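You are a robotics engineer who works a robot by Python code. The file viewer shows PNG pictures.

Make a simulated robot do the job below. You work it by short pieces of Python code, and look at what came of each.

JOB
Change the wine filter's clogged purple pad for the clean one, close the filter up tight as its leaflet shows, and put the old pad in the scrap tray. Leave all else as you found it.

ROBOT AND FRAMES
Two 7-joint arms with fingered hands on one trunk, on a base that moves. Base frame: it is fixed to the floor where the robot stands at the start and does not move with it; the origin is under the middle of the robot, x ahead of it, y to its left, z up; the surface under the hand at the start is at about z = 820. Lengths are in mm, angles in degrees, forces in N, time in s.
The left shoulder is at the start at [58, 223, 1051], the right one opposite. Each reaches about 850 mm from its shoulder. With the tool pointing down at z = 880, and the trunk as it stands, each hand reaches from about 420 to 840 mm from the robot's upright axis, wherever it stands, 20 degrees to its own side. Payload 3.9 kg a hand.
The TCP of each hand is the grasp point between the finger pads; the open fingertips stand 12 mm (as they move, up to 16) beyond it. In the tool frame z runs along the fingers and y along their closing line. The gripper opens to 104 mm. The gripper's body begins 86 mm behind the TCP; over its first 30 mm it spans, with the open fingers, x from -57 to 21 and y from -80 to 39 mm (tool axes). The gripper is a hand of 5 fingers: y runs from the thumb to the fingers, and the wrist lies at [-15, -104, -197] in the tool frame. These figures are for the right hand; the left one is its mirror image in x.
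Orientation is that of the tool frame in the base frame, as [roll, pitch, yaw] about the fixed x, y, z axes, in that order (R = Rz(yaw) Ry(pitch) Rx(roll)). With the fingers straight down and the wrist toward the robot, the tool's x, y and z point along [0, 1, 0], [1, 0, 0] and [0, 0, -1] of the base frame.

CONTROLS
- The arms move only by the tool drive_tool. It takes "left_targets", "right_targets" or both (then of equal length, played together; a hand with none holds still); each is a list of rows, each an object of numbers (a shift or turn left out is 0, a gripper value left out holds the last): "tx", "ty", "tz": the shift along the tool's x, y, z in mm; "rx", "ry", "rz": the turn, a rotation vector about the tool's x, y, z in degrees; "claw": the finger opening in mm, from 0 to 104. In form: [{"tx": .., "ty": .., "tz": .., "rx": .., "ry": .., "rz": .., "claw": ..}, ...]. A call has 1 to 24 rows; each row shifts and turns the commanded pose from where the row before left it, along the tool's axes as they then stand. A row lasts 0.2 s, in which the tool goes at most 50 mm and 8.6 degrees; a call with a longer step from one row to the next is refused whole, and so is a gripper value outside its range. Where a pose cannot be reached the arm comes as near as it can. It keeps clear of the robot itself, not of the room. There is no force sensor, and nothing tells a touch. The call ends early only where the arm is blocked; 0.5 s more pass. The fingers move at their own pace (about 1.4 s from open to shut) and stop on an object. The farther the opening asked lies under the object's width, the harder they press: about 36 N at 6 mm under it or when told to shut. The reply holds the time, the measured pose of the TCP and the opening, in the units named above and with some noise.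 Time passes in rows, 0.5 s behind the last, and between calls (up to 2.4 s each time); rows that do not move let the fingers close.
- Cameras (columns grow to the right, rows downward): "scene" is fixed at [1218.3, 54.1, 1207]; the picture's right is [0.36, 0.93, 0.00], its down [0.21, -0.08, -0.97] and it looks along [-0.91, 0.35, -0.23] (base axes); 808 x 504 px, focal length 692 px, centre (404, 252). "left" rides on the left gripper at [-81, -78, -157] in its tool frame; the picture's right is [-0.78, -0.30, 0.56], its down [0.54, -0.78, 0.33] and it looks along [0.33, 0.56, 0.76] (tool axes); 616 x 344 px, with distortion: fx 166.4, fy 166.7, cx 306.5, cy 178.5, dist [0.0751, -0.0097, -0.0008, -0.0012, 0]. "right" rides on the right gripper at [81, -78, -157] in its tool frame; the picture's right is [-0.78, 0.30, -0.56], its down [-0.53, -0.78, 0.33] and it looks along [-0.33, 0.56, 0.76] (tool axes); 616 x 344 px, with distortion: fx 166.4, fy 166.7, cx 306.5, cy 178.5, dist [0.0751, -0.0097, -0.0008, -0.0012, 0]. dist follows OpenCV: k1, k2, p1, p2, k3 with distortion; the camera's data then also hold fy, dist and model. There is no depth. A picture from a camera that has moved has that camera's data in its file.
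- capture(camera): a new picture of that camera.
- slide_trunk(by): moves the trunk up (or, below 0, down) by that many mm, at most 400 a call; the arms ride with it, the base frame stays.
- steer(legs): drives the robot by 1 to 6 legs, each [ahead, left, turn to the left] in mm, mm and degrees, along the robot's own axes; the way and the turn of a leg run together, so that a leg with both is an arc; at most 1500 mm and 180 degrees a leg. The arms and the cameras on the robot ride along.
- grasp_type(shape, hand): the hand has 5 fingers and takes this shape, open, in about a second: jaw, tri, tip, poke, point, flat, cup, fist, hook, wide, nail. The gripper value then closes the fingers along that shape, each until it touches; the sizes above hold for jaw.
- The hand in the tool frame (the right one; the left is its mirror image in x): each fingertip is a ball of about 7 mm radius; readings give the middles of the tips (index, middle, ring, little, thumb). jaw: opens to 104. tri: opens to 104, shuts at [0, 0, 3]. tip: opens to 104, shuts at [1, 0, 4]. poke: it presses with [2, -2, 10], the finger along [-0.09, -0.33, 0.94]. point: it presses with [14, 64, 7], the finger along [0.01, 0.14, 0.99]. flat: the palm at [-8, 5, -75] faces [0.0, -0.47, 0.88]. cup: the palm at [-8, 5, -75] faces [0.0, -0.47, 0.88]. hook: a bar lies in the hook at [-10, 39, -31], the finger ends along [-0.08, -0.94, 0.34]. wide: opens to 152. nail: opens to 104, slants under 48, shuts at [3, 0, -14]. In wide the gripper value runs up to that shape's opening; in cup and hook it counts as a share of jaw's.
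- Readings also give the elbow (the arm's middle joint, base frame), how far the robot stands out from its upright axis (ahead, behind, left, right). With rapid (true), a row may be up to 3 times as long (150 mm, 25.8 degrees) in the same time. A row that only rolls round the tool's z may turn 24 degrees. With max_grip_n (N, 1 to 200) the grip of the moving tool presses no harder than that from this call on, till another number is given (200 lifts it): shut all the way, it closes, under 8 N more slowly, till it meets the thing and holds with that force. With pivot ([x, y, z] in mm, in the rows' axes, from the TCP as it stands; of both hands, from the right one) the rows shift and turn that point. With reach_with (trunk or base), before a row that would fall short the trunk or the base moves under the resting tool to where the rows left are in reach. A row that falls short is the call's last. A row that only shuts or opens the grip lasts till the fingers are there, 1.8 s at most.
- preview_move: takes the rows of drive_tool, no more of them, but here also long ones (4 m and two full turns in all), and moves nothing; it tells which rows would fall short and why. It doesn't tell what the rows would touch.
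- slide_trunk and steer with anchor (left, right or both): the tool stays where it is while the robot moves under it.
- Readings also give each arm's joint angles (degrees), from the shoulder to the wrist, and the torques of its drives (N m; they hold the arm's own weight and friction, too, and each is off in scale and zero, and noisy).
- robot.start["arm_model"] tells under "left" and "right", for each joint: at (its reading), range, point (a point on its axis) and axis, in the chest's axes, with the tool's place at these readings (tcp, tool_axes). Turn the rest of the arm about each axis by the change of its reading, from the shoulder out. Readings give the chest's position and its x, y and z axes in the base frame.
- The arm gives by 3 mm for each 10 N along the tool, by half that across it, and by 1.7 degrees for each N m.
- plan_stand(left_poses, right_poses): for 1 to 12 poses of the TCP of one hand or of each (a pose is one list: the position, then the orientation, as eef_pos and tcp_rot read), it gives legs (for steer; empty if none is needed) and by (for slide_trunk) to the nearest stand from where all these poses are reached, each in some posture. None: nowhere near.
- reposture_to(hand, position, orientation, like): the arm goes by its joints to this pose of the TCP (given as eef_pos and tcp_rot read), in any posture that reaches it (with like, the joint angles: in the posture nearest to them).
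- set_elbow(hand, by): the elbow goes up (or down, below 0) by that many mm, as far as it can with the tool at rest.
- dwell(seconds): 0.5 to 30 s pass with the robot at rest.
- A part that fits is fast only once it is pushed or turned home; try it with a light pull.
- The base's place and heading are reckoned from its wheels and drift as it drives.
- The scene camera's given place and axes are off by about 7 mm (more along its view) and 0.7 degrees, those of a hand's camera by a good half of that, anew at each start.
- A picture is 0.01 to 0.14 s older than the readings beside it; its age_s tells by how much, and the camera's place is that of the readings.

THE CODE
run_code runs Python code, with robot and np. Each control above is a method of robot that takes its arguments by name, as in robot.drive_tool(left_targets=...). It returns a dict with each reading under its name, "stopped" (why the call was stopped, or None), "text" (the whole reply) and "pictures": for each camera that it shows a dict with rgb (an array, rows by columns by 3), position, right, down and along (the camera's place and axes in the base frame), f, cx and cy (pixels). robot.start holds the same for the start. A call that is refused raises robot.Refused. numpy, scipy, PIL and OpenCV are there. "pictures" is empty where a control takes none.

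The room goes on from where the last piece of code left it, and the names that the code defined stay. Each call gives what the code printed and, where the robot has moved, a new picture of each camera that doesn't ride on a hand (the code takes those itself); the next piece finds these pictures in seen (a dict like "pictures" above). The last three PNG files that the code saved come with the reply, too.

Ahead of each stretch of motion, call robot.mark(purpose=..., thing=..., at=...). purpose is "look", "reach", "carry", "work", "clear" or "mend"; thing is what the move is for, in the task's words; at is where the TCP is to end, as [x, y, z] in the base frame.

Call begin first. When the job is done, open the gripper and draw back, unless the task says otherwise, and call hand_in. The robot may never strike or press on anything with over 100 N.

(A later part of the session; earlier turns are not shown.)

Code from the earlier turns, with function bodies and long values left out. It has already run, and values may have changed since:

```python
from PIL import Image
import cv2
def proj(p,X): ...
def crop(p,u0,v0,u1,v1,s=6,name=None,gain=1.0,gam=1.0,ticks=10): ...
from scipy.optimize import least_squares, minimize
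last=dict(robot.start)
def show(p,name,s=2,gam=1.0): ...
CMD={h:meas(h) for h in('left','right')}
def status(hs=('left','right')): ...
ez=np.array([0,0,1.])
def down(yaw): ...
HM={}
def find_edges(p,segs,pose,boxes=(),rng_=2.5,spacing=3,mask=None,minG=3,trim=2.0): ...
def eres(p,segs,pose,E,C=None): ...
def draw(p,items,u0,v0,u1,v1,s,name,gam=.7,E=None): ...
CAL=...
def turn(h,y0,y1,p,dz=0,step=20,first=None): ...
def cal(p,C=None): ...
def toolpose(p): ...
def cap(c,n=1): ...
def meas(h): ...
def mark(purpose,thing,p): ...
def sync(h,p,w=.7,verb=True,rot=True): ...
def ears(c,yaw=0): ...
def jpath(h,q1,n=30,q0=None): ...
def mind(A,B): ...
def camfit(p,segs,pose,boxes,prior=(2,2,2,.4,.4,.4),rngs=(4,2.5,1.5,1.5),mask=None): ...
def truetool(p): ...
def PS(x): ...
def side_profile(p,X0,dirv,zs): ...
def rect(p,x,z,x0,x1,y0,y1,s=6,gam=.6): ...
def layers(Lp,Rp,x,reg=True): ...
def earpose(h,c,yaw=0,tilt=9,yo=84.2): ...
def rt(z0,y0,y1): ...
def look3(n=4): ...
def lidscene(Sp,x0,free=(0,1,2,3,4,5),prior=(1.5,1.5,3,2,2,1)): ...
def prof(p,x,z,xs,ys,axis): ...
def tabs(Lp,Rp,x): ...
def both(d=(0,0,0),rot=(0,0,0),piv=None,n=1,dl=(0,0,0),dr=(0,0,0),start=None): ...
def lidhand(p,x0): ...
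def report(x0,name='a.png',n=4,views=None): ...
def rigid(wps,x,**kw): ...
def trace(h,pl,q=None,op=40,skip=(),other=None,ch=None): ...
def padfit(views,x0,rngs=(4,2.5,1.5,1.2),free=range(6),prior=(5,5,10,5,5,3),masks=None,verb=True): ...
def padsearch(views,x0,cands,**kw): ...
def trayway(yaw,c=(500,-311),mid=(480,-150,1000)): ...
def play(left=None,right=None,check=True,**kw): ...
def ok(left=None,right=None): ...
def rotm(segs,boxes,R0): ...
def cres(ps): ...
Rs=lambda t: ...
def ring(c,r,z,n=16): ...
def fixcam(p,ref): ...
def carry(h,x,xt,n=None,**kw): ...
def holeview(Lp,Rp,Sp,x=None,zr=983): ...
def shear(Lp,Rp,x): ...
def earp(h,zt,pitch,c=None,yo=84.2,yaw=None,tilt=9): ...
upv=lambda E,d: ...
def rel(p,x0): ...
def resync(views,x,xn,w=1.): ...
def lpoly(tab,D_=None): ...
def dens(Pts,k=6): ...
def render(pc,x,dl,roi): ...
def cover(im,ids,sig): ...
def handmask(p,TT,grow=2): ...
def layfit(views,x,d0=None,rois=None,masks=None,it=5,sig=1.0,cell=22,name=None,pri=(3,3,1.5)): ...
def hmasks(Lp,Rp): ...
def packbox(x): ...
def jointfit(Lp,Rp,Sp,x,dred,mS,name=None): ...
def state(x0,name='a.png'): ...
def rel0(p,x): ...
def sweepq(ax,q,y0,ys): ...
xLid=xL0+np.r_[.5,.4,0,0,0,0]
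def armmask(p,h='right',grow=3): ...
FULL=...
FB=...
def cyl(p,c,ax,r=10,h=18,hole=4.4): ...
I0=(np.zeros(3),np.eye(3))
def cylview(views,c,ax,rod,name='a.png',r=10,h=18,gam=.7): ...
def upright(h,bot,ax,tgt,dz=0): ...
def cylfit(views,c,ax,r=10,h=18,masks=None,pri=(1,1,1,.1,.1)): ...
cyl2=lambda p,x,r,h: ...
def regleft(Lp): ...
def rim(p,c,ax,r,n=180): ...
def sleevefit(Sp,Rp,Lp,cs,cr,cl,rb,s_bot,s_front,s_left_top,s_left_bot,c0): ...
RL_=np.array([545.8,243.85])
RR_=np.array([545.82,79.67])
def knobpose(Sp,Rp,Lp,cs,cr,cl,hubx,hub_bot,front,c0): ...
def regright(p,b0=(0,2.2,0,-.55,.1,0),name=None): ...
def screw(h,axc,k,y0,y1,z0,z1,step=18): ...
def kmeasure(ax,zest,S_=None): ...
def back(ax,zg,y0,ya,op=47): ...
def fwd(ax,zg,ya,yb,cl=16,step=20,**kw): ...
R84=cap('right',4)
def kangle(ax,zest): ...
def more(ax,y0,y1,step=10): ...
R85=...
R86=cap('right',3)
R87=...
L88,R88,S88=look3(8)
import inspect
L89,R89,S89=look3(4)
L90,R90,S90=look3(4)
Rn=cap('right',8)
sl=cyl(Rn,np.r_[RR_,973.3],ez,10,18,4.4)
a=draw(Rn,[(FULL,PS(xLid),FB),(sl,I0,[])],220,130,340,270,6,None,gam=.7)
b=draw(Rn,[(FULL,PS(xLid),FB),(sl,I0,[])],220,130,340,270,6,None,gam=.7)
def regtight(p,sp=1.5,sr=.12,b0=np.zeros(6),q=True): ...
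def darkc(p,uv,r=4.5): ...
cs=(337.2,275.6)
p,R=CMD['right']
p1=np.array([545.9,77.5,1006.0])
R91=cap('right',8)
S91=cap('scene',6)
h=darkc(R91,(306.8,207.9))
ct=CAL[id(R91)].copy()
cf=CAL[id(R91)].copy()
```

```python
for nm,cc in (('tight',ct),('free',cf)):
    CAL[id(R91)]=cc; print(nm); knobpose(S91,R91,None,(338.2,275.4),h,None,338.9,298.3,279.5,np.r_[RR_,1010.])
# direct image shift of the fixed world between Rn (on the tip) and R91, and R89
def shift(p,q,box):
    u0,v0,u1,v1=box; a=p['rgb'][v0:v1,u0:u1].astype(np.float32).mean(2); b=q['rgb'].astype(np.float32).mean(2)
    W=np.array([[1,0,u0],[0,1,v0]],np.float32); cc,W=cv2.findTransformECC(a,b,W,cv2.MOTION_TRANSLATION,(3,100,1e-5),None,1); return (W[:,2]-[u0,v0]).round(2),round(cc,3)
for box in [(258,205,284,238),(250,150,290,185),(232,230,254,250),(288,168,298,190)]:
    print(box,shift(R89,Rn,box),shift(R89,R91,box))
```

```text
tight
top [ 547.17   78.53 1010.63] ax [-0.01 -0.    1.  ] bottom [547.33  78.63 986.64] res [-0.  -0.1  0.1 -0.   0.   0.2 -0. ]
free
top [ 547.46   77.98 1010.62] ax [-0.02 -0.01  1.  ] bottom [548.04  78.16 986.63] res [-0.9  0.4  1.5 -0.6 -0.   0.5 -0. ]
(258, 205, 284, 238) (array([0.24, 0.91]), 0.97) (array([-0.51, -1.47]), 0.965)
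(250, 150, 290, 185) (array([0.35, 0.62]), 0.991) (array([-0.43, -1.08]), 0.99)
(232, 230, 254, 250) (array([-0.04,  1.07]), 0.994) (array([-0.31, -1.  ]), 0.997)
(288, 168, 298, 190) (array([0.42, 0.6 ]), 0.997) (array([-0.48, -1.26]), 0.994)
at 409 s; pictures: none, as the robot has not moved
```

```python
for k,v in list(globals().items()):
    if isinstance(v,dict) and v.get('cam')=='right' and 'rgb' in v:
        try: p,R=toolpose(v)
        except Exception as e: continue
        if min(np.linalg.norm(p[:2]-RR_),np.linalg.norm(p[:2]-RL_))<40 and p[2]<1080:
            yw=np.degrees(np.arctan2(R[1,1],R[0,1]))
            print(k,v.get('t'),p,round(yw),R[:,2].round(2),v.get('pre'),None if CAL.get(id(v)) is None else CAL[id(v)].round(2))
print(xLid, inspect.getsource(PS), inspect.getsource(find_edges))
```

```text
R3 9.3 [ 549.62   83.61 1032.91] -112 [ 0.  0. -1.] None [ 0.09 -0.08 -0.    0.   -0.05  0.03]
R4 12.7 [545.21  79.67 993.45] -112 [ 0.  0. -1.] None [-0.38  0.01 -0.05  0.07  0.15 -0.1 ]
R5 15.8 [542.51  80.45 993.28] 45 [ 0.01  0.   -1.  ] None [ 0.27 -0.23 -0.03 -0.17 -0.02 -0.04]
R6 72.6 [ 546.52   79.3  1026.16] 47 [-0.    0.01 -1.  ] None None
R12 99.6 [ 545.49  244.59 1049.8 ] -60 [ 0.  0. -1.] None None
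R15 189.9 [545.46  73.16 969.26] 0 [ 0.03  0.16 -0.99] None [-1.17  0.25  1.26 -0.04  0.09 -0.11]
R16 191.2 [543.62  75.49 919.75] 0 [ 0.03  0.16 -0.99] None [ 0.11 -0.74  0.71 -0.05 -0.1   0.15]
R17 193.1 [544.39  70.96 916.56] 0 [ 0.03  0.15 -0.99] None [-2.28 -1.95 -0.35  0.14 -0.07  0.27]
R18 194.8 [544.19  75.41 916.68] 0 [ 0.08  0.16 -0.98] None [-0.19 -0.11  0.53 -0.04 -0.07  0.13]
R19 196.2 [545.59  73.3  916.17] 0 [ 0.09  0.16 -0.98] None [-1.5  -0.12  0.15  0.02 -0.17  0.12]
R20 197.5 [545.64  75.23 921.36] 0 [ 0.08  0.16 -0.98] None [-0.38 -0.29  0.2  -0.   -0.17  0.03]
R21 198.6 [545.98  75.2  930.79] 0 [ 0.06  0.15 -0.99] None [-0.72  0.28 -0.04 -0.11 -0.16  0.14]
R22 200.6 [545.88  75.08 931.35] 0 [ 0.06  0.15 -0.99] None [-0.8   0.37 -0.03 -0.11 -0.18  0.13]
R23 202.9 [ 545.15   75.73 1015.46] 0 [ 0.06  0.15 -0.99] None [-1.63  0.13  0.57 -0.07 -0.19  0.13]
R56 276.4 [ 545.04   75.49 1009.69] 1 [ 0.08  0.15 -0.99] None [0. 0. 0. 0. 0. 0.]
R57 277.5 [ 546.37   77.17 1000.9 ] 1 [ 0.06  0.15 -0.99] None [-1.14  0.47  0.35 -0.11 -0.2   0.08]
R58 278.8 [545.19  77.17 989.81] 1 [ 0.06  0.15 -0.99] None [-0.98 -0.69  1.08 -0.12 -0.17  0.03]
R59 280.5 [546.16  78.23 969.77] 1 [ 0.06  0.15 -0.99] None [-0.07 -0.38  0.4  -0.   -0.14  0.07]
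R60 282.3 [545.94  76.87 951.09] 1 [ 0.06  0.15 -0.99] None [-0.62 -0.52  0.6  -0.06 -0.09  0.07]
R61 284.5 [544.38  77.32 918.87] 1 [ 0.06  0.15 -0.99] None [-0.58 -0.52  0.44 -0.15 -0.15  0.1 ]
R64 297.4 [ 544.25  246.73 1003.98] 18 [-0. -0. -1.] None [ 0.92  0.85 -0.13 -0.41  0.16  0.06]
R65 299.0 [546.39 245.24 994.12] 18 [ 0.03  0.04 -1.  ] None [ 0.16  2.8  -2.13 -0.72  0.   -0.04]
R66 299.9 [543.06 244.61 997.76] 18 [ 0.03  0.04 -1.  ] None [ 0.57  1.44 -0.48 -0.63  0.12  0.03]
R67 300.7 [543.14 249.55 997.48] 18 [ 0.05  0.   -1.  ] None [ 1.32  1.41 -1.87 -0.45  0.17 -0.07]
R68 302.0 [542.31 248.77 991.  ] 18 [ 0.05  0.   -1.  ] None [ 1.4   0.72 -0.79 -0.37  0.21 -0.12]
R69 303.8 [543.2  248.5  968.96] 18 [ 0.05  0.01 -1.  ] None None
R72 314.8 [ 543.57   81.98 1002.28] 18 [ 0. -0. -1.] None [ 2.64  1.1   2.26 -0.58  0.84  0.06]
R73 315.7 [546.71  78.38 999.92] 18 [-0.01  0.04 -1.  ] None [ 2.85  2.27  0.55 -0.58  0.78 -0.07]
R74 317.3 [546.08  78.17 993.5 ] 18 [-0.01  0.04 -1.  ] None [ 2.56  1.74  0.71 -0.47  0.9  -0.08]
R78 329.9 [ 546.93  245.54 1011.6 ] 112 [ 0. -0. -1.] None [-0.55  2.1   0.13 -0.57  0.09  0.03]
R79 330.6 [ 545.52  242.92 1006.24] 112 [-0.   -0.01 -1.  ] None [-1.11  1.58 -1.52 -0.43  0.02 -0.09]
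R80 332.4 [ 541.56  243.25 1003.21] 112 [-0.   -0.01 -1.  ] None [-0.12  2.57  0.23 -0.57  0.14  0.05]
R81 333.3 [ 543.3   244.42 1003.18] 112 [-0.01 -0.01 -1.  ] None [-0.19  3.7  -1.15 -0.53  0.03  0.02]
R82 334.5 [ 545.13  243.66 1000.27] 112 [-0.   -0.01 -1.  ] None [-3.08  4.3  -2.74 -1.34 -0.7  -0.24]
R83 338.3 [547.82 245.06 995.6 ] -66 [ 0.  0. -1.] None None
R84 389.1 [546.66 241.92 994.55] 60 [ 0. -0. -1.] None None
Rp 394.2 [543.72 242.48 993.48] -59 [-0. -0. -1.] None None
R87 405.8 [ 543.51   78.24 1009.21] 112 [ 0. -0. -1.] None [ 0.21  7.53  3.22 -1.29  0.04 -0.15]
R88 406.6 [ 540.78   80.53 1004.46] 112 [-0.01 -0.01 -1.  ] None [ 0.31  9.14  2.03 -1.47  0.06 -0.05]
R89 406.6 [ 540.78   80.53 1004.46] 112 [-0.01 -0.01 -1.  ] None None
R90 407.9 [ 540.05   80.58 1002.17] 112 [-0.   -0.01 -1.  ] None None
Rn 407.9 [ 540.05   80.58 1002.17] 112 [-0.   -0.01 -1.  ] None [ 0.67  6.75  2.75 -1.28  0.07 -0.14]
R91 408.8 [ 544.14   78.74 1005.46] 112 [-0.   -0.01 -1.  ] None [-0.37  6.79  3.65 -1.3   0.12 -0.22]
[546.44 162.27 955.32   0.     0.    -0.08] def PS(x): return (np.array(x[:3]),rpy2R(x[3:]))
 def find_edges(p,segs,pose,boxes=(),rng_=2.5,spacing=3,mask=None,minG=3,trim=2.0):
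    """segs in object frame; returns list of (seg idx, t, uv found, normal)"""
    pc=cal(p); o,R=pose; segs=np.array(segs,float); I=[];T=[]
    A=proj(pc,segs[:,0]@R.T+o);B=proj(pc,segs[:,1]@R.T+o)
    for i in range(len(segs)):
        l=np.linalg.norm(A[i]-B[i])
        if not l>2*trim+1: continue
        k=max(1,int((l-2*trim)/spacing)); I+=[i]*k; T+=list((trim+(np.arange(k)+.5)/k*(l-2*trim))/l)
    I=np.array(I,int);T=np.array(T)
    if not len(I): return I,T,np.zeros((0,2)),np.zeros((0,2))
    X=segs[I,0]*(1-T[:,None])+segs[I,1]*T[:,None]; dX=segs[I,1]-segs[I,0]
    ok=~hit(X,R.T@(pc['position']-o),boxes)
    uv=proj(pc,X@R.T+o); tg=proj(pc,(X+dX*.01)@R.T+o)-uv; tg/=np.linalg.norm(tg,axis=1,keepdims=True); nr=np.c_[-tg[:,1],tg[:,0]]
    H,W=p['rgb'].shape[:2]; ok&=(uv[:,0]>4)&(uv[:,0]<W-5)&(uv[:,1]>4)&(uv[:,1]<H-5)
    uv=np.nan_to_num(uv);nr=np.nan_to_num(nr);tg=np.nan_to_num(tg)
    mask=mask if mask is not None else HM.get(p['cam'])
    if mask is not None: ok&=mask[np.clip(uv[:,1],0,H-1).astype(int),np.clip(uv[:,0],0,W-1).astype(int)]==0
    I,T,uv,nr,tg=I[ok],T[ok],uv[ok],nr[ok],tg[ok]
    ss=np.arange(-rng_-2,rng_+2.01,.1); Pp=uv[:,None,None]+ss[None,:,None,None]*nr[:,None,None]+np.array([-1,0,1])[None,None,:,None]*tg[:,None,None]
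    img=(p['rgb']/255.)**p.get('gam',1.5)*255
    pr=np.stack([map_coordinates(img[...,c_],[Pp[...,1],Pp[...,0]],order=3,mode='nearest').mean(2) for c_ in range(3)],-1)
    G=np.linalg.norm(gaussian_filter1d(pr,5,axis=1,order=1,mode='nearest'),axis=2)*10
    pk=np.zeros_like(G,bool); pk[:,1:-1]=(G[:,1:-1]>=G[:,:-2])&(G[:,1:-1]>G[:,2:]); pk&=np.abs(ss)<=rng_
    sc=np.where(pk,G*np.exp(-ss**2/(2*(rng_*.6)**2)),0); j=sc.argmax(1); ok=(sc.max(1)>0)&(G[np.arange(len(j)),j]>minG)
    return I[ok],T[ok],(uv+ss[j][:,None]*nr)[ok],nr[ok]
at 409 s; pictures: none, as the robot has not moved
```

```python
p,R=CMD['right']; p1=np.array([544.5,78.2,1005.2])
mark('carry','right knob',p1-[0,0,9])
play(right=[(p1,R)]+[(p1-[0,0,z],R) for z in (.8,1.8,2.9,4.0)],quiet=True); status(('right',))
R92=cap('right',8); S92=cap('scene',6); CAL.pop(id(R92),None); CAL.pop(id(S92),None)
Image.fromarray(np.hstack([crop(x,315,262,362,312,12,None,gam=.6) for x in (S90,S91,S92)])).save('a.png')
h=darkc(R92,(306.8,207.9)); print('hole',h, toolpose(R92)[0])
for box in [(258,205,284,238),(288,168,298,190)]: print(box,shift(R89,R92,box))
```

```text
right at [541.9   78.93 999.6 ] err [-2.6   0.73 -1.6 ] rot err [-0.16 -0.    0.1 ] grip 28.7 q [103.  45. -97. 102. 122. -62. -44.] tq [10.96, 0.12, 9.13, -0.93, 0.57, 0.46, 0.11]
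hole [306.82 208.27] [ 542.66   80.23 1000.57]
(258, 205, 284, 238) (array([ 0.29, -0.77]), 0.969)
(288, 168, 298, 190) (array([ 0.58, -1.1 ]), 0.994)
at 410 s; pictures: scene, a.png
```

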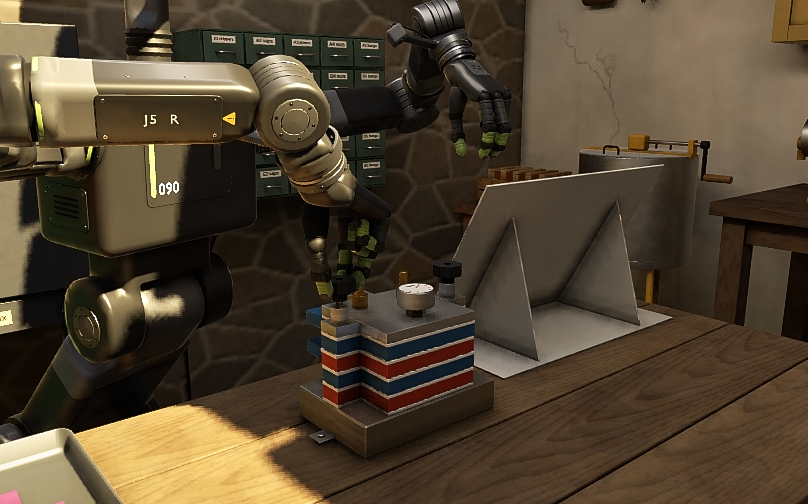

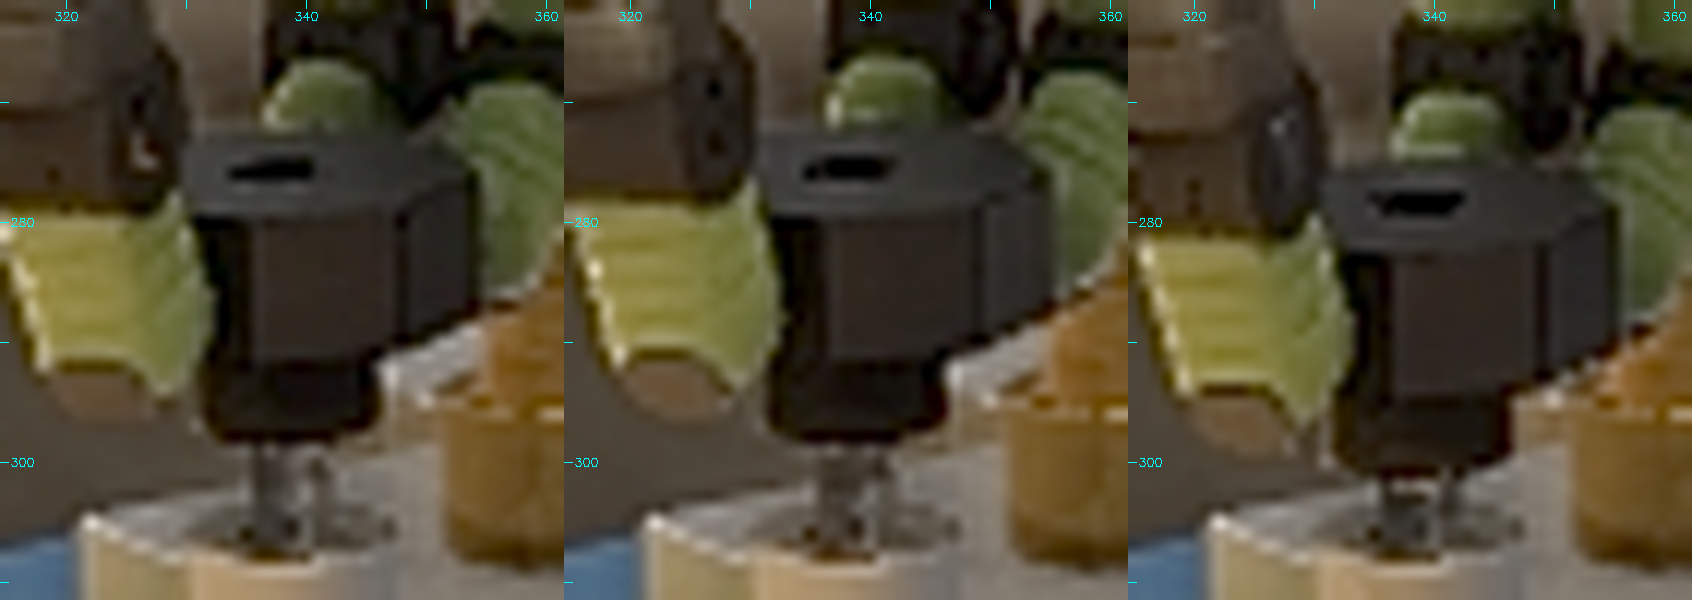

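```python
p,R=CMD['right']
play(right=[(p-[0,0,z],R) for z in (1.4,3.0,4.5,5.6)],quiet=True); status(('right',))
S93=cap('scene',6); CAL.pop(id(S93),None)
Image.fromarray(np.hstack([crop(x,315,262,362,312,12,None,gam=.6) for x in (S92,S93)])).save('a.png')
print(kmeasure(RR_,1003,S93)[:3])
kk=np.array([-1.6,.4]); axc=CMD['right'][0][:2]+(down(112)@np.r_[kk,0])[:2]; z0=CMD['right'][0][2]; print(axc,z0)
for y1 in (-66,-85,-100,-112):
    ps=screw('right',axc,kk,112,y1,z0,z0-.7); print(y1,ok(right=ps))
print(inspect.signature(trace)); print(trace('right',screw('right',axc,kk,112,-100,z0,z0-.7),op=30))
```

```text
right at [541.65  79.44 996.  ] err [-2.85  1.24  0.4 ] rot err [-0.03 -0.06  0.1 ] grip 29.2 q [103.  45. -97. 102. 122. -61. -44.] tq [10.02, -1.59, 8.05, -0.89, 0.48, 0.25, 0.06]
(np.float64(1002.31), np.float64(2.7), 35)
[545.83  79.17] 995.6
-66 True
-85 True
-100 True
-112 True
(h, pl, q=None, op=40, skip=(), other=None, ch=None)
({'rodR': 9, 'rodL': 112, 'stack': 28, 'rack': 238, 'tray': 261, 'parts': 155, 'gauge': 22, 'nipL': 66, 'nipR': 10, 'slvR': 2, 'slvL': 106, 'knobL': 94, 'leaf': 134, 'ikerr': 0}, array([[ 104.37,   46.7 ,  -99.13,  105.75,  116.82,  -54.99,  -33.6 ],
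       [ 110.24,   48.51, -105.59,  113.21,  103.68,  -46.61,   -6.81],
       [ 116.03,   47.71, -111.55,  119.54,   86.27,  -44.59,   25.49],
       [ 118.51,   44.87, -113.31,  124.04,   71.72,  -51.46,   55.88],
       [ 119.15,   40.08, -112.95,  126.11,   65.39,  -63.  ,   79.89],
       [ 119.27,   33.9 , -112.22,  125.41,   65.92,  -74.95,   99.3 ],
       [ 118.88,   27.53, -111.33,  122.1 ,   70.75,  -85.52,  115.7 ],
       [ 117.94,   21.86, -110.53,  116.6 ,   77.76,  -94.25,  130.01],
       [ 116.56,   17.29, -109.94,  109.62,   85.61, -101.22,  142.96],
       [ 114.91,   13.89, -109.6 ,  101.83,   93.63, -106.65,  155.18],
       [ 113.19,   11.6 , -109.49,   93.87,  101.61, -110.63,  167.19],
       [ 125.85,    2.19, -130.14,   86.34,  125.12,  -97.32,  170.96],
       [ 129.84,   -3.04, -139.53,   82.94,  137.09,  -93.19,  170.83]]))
at 412 s; pictures: scene, a.png
```

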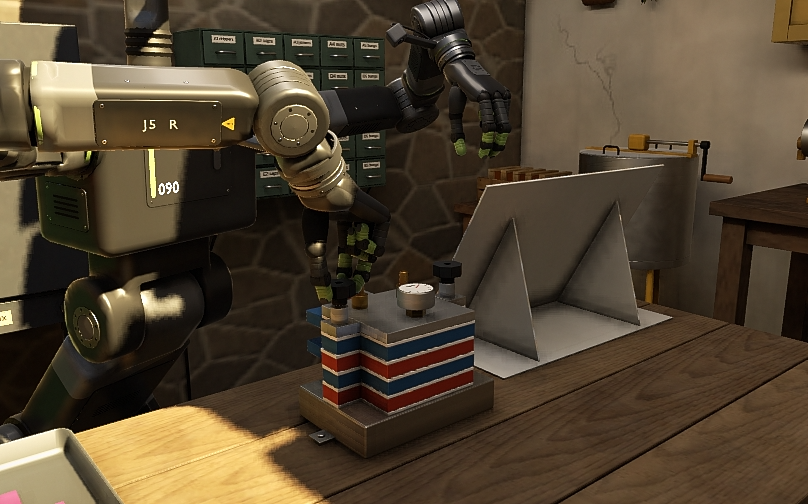

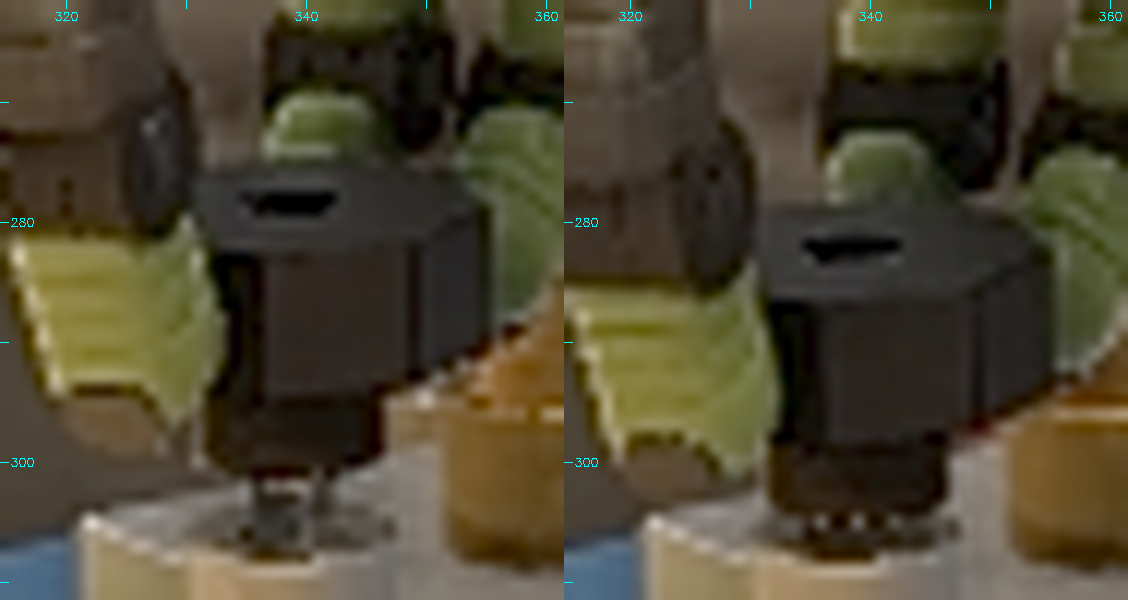

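```python
ps=screw('right',axc,kk,112,-66,z0-.3,z0-1.1)
mark('work','right knob',ps[-1][0])
play(right=ps,quiet=True); status(('right',))
z,a,sc,S94=kmeasure(RR_,1002); print(z,a,sc)
R94=cap('right',3)
Image.fromarray(np.hstack([crop(x,315,262,362,312,12,None,gam=.6) for x in (S93,S94)]+[crop(R94,282,183,332,233,12,None,gam=.6)])).save('a.png')
print(darkc(R94,(306.8,208.2)))
```

```text
right at [546.04  80.93 995.1 ] err [-1.09  0.75  0.6 ] rot err [-0.1  -0.26  0.4 ] grip 28.5 q [ 118.   11. -114.   98.  102. -104.  162.] tq [9.36, 0.43, 7.12, -1.03, 0.93, 0.01, 0.0]
1001.88 33.7 23
[307.61 206.81]
at 414 s; pictures: scene, a.png
```

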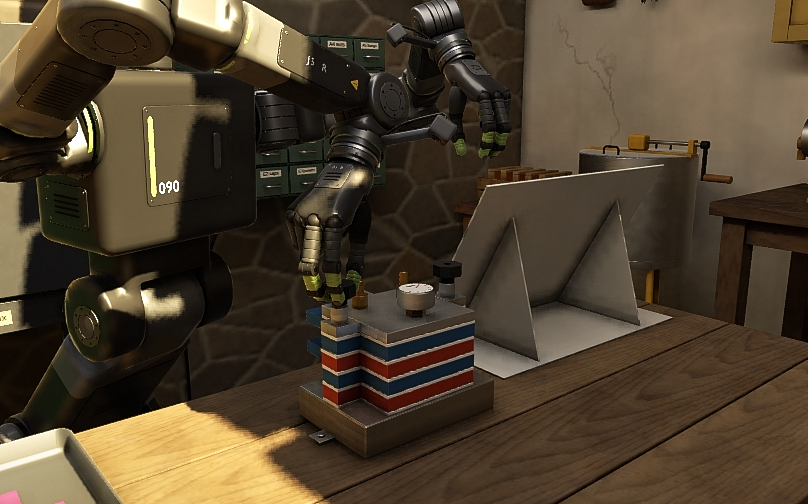

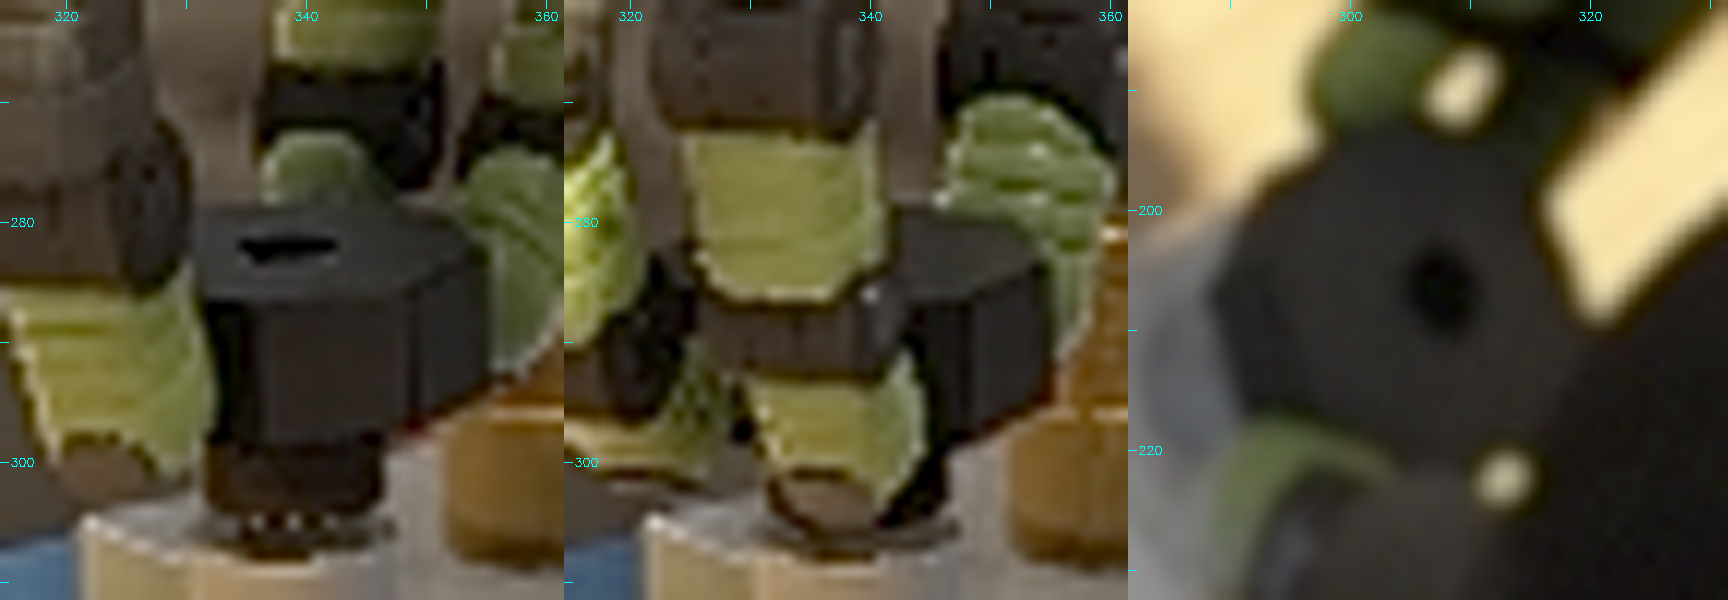

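```python
zk=1001.8
for zz in (zk-4.2,993.2):
    c_,_=trace('right',turn('right',-66,120,np.r_[RR_,zz],step=12),op=47); print(zz,c_)
c_,_=trace('right',turn('right',-66,120,np.r_[RR_,zk-4.2],step=12),op=47)
assert c_['nipR']>=3 and c_['gauge']>=5 and c_['ikerr']<2
mark('work','right knob',np.r_[RR_,zk-4.2])
print(back(RR_,zk-4.2,-66,120)); status(('right',))
z,a,sc,S95=kmeasure(RR_,zk); print(z,a,sc)
Image.fromarray(np.hstack([crop(x,315,262,362,312,12,None,gam=.6) for x in (S93,S95)])).save('a.png')
```

```text
997.5999999999999 {'rodR': 18, 'rodL': 104, 'stack': 31, 'rack': 233, 'tray': 258, 'parts': 154, 'gauge': 16, 'nipL': 59, 'nipR': 9, 'slvR': 10, 'slvL': 98, 'knobL': 86, 'leaf': 137, 'ikerr': 0}
993.2 {'rodR': 16, 'rodL': 102, 'stack': 26, 'rack': 230, 'tray': 255, 'parts': 149, 'gauge': 13, 'nipL': 57, 'nipR': 6, 'slvR': 8, 'slvL': 96, 'knobL': 84, 'leaf': 135, 'ikerr': 0}
[-2.05  1.27 -1.49]
right at [543.92  79.95 995.4 ] err [-0.46 -0.61 -1.15] rot err [0.02 0.36 0.4 ] grip 47.1 q [ 98.  43. -91.  98. 123. -68. -53.] tq [12.54, -0.63, 9.25, -0.66, 0.71, 0.29, -0.04]
1001.73 42.9 28
at 418 s; pictures: scene, a.png
```

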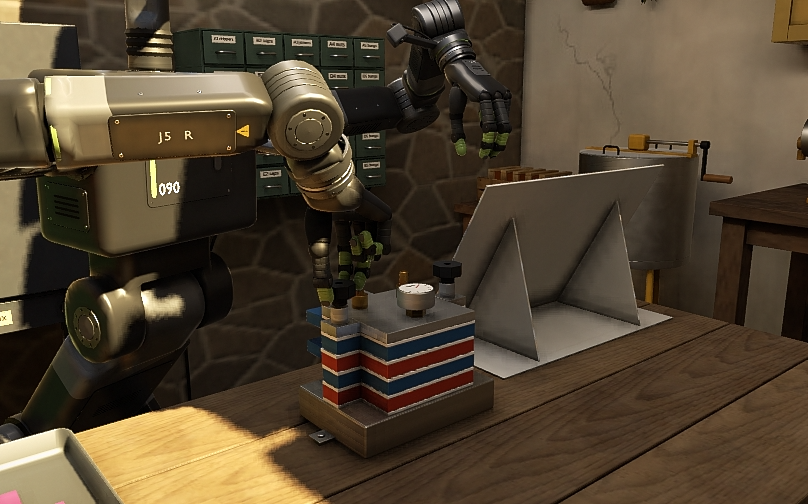

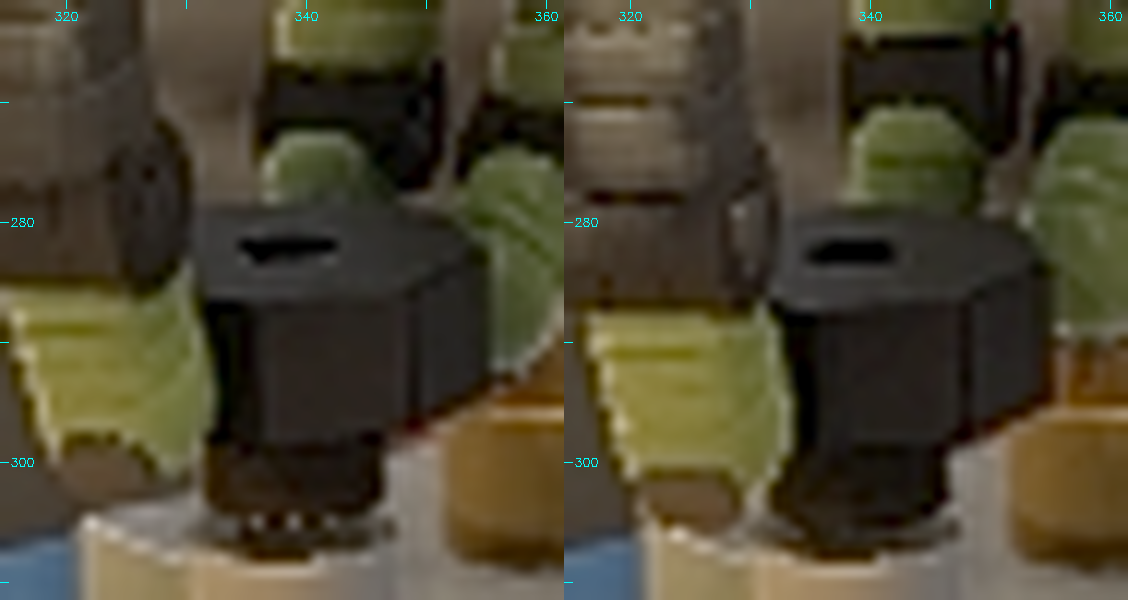

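```python
zk=1001.72; SS=[S95]
for i in range(3):
    mark('work','right knob',np.r_[RR_,zk-4.8])
    print(fwd(RR_,zk-4.2,120,-66,max_grip_n=20))
    zk-=.64
    e=back(RR_,zk-4.2,-66,120); z,a,sc,S_=kmeasure(RR_,zk); SS.append(S_); print(i,'pred',round(zk,2),'meas',z,a,sc,e)
    if abs(z-zk)>.6: break
Image.fromarray(np.hstack([crop(x,318,266,360,312,10,None,gam=.6) for x in SS])).save('a.png')
```

```text
(array([ 0. , -0.5,  0.4]), 0.08, 26.5)
0 pred 1001.08 meas 1000.88 40.1 32 [-0.37 -0.59  0.03]
(array([-0.2,  0. ,  0.2]), -0.01, 25.5)
1 pred 1000.44 meas 1000.44 41.8 27 [-1.17  0.46 -0.02]
(array([-0.2, -0.1,  0.1]), 0.06, 25.3)
2 pred 999.8 meas 999.8 35.6 35 [-0.29  0.62 -2.09]
at 440 s; pictures: scene, a.png
```

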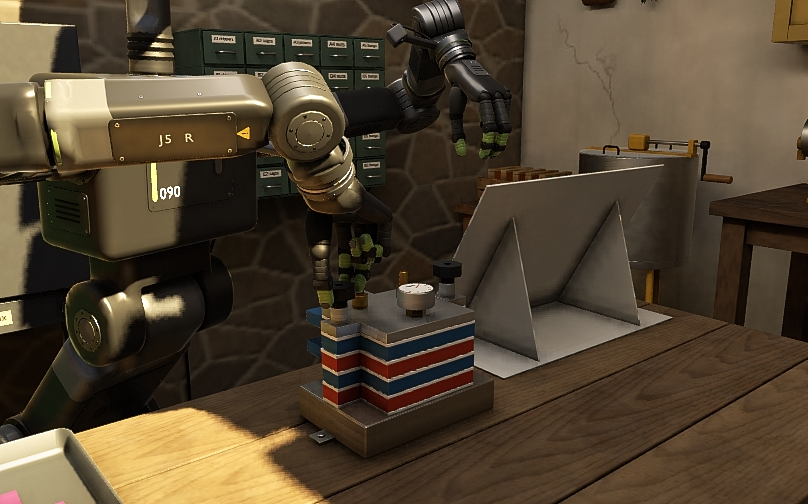

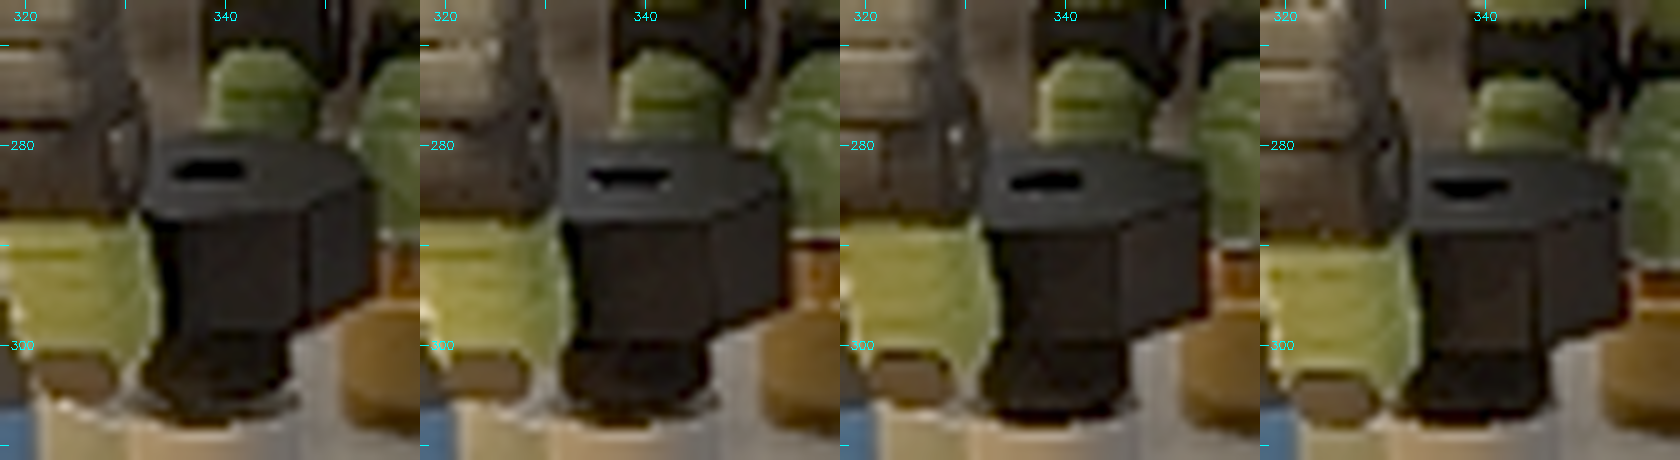

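```python
SS=[SS[-1]]
for i in range(3):
    mark('work','right knob',np.r_[RR_,zk-4.8])
    r_=fwd(RR_,zk-4.2,120,-66,max_grip_n=20); print(r_)
    zk-=.63
    e=back(RR_,zk-4.2,-66,120); z,a,sc,S_=kmeasure(RR_,zk); SS.append(S_); print(i,'pred',round(zk,2),'meas',z,a,sc,e)
    if abs(z-zk)>.6 or abs(r_[1])>.2: break
Image.fromarray(np.hstack([crop(x,318,266,360,312,10,None,gam=.6) for x in SS])).save('a.png')
```

```text
(array([ 0. , -0.1,  0.2]), 0.03, 26.4)
0 pred 999.17 meas 999.05 31.9 35 [-0.18  0.28 -0.03]
(array([-0.2, -0.3,  0.5]), 0.21, 25.8)
1 pred 998.54 meas 998.53 19.9 31 [-0.46  0.45  0.63]
at 455 s; pictures: scene, a.png
```

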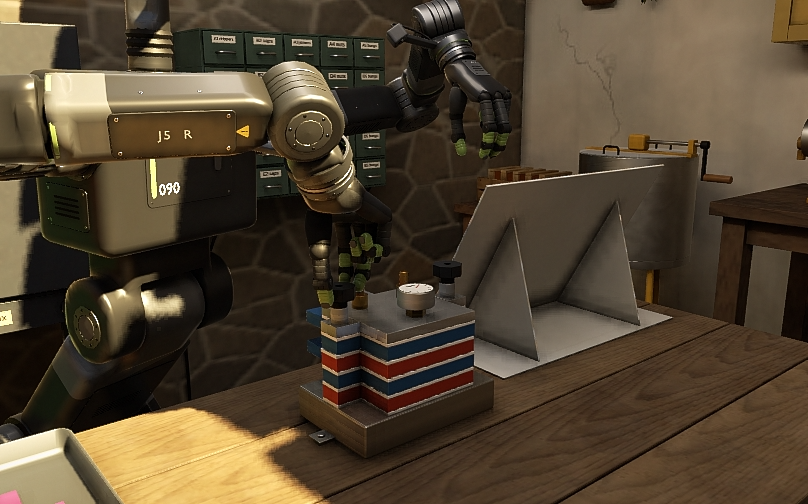

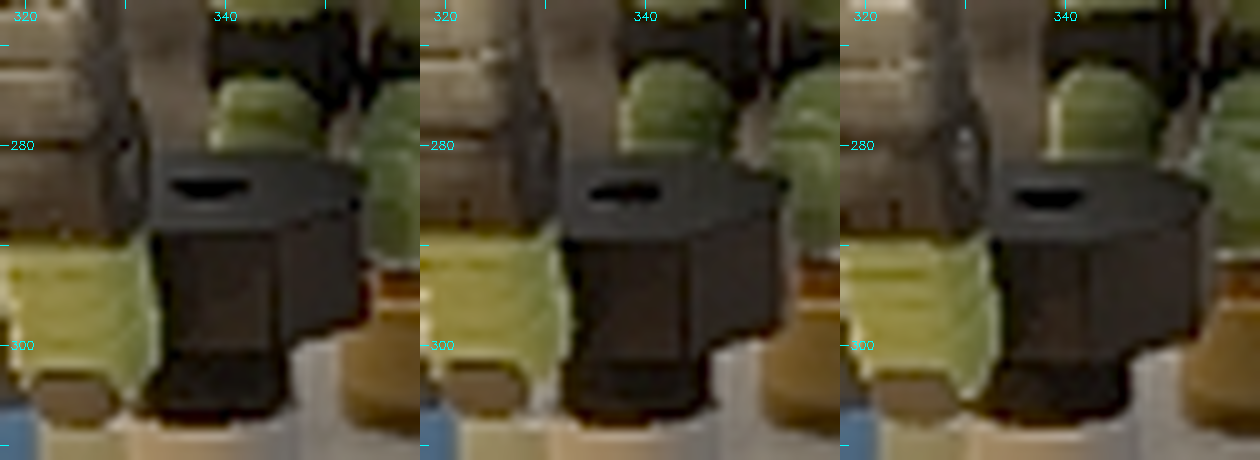

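```python
zk=998.53; mark('work','right knob',np.r_[RR_,zk-4.8])
print(kangle(RR_,zk)[0])
print(fwd(RR_,zk-4.2,120,30,max_grip_n=200)); d,Rp1,Sp1=kangle(RR_,zk-.3); print(d)
print(more(RR_,30,-15,step=15)); d,Rp2,Sp2=kangle(RR_,zk-.45); print(d)
Image.fromarray(np.hstack([crop(x,282,183,332,233,10,None,gam=.6) for x in (Rp1,Rp2)])).save('a.png')
```

```text
{'z': np.float64(998.51), 'aS': np.float64(20.0), 'scS': 34, 'aR': np.float64(26.5), 'scR': 18}
(array([ 0.1, -0. ,  0.5]), 0.24, 21.2)
{'z': np.float64(998.4), 'aS': np.float64(35.6), 'scS': 30, 'aR': np.float64(23.5), 'scR': 12}
(array([0. , 0.1, 0.4]), 0.13, 21.5, [[7.3, 21.3], [-11.5, 17.9], [1.6, -22.2]])
{'z': np.float64(1000.22), 'aS': np.float64(8.9), 'scS': 16, 'aR': np.float64(18.5), 'scR': 25}
at 459 s; pictures: scene, a.png
```

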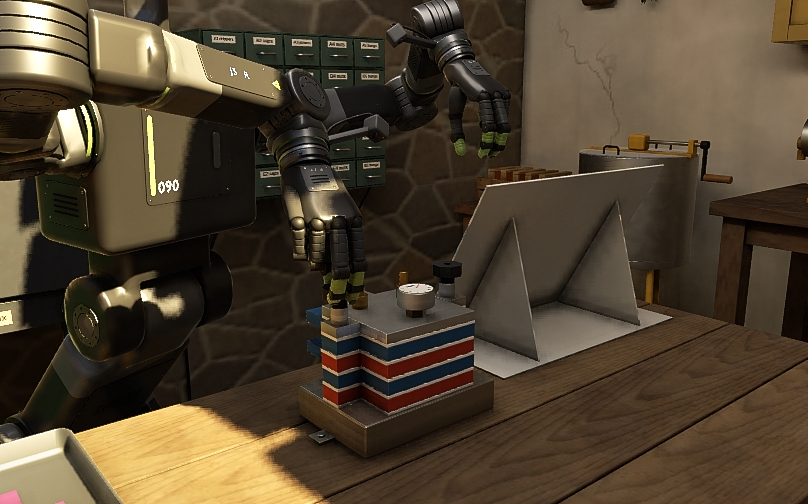

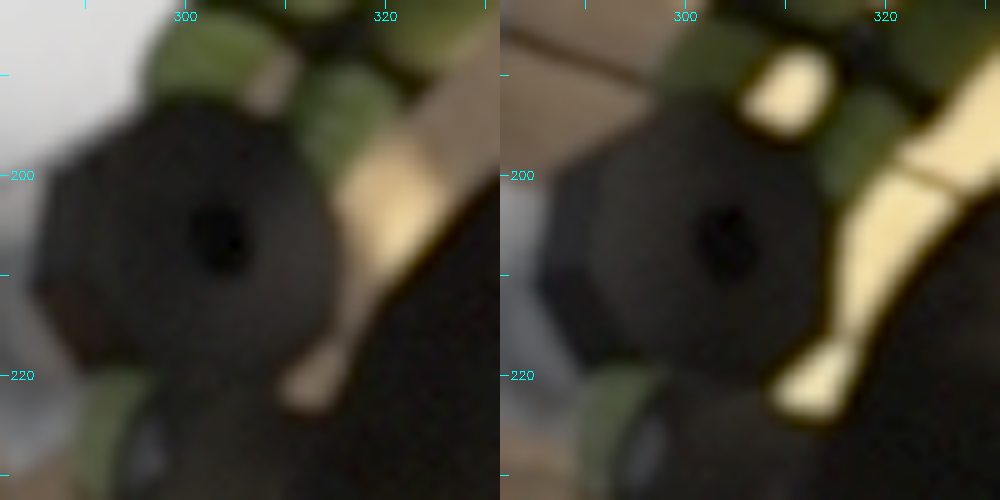

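```python
print(more(RR_,-15,-66,step=17)); Rp3=cap('right',3)
zk=997.9
e=back(RR_,zk-4.2,-66,120); d,Rp4,Sp4=kangle(RR_,zk); print(d,e)
print('left knob',kmeasure(RL_,997.35,Sp4)[:3])
Image.fromarray(np.hstack([crop(x,282,183,332,233,10,None,gam=.6) for x in (Rp2,Rp3)]+[crop(Sp4,315,266,365,316,10,None,gam=.6)])).save('a.png')
```

```text
(array([-0. , -0.2,  0.8]), 0.17, 21.1, [[9.6, 19.8], [-9.7, 19.6], [-1.3, -22.4]])
{'z': np.float64(997.82), 'aS': np.float64(24.4), 'scS': 28, 'aR': np.float64(23.5), 'scR': 19} [ 0.54 -0.17 -0.07]
left knob (np.float64(997.33), np.float64(15.7), 36)
at 464 s; pictures: scene, a.png
```

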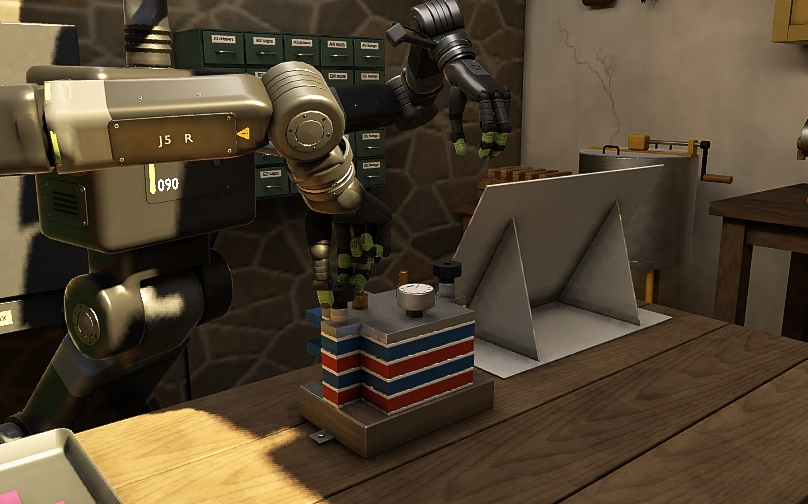

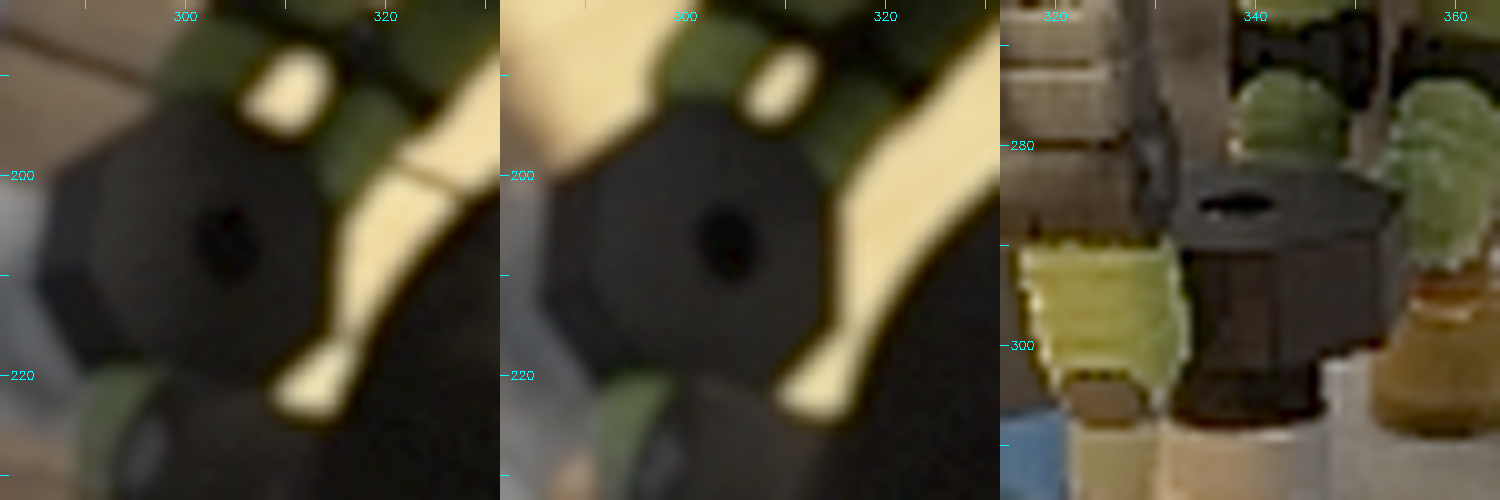

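```python
zk=997.82; mark('work','right knob',np.r_[RR_,zk-4.8])
RS=[cap('right',3)]
print(fwd(RR_,zk-4.2,120,60,max_grip_n=200),np.array(last['right_fingertips'])[[0,1,4],:2].tolist()); RS.append(cap('right',3)); y=60
for y1 in (20,-20):
    r_=more(RR_,y,y1,step=14); y=y1; RS.append(cap('right',3)); print(y,r_)
    if r_[1]>.5 or r_[0][2]>1.5: break
Image.fromarray(np.hstack([crop(x,280,185,324,229,10,None,gam=.6) for x in RS])).save('a.png')
```

```text
(array([ 0.3, -0.1,  0.4]), 0.2, 21.1) [[10.9, 19.8], [-9.5, 19.1], [-3.9, -22.2]]
20 (array([ 0.3, -0.2,  0.5]), 0.29, 21.1, [[10.9, 19.8], [-9.1, 18.2], [-0.9, -22.4]])
-20 (array([-0.1, -0.2,  0.8]), 0.34, 21.5, [[7.3, 21.6], [-8.6, 16.3], [2.9, -22.3]])
at 469 s; pictures: scene, a.png
```

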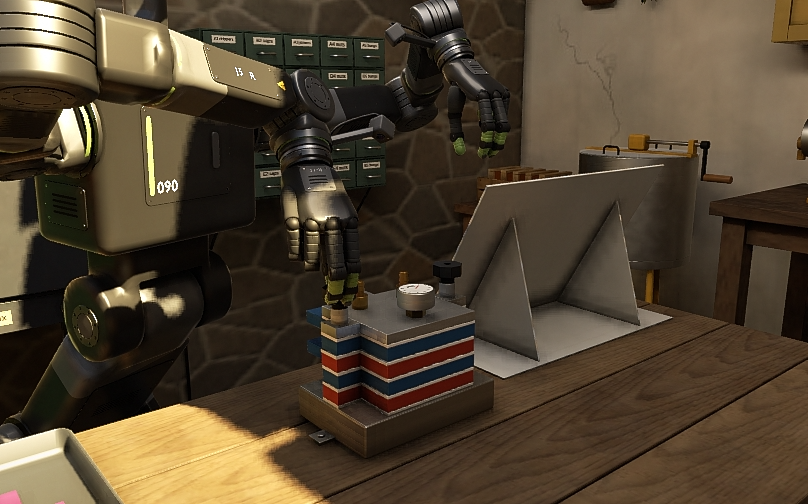

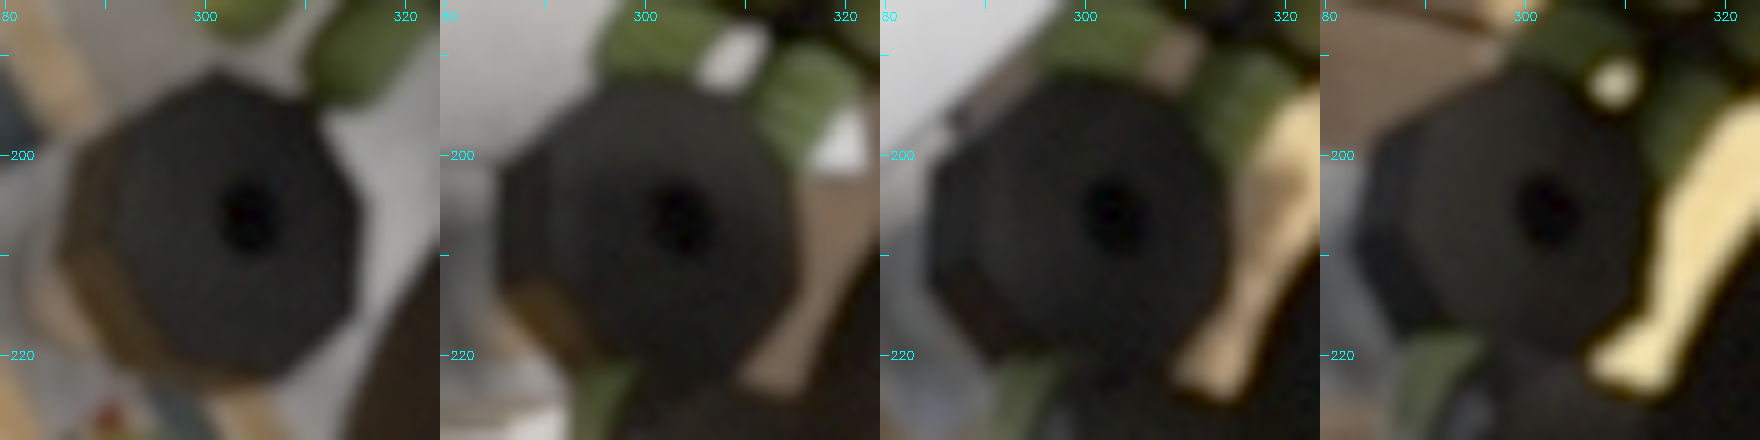

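```python
Lx=cap('left',8); show(Lx,'a.png',2,.8)
import os,glob
print(sorted(glob.glob('*.png'),key=os.path.getmtime))
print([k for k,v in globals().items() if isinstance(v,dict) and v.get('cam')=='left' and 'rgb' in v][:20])
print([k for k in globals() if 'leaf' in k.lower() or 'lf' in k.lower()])
```

```text
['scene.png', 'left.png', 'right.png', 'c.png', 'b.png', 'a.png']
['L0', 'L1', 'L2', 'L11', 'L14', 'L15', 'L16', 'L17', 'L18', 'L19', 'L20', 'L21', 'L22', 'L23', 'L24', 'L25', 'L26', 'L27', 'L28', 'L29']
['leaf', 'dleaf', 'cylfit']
at 469 s; pictures: a.png
```

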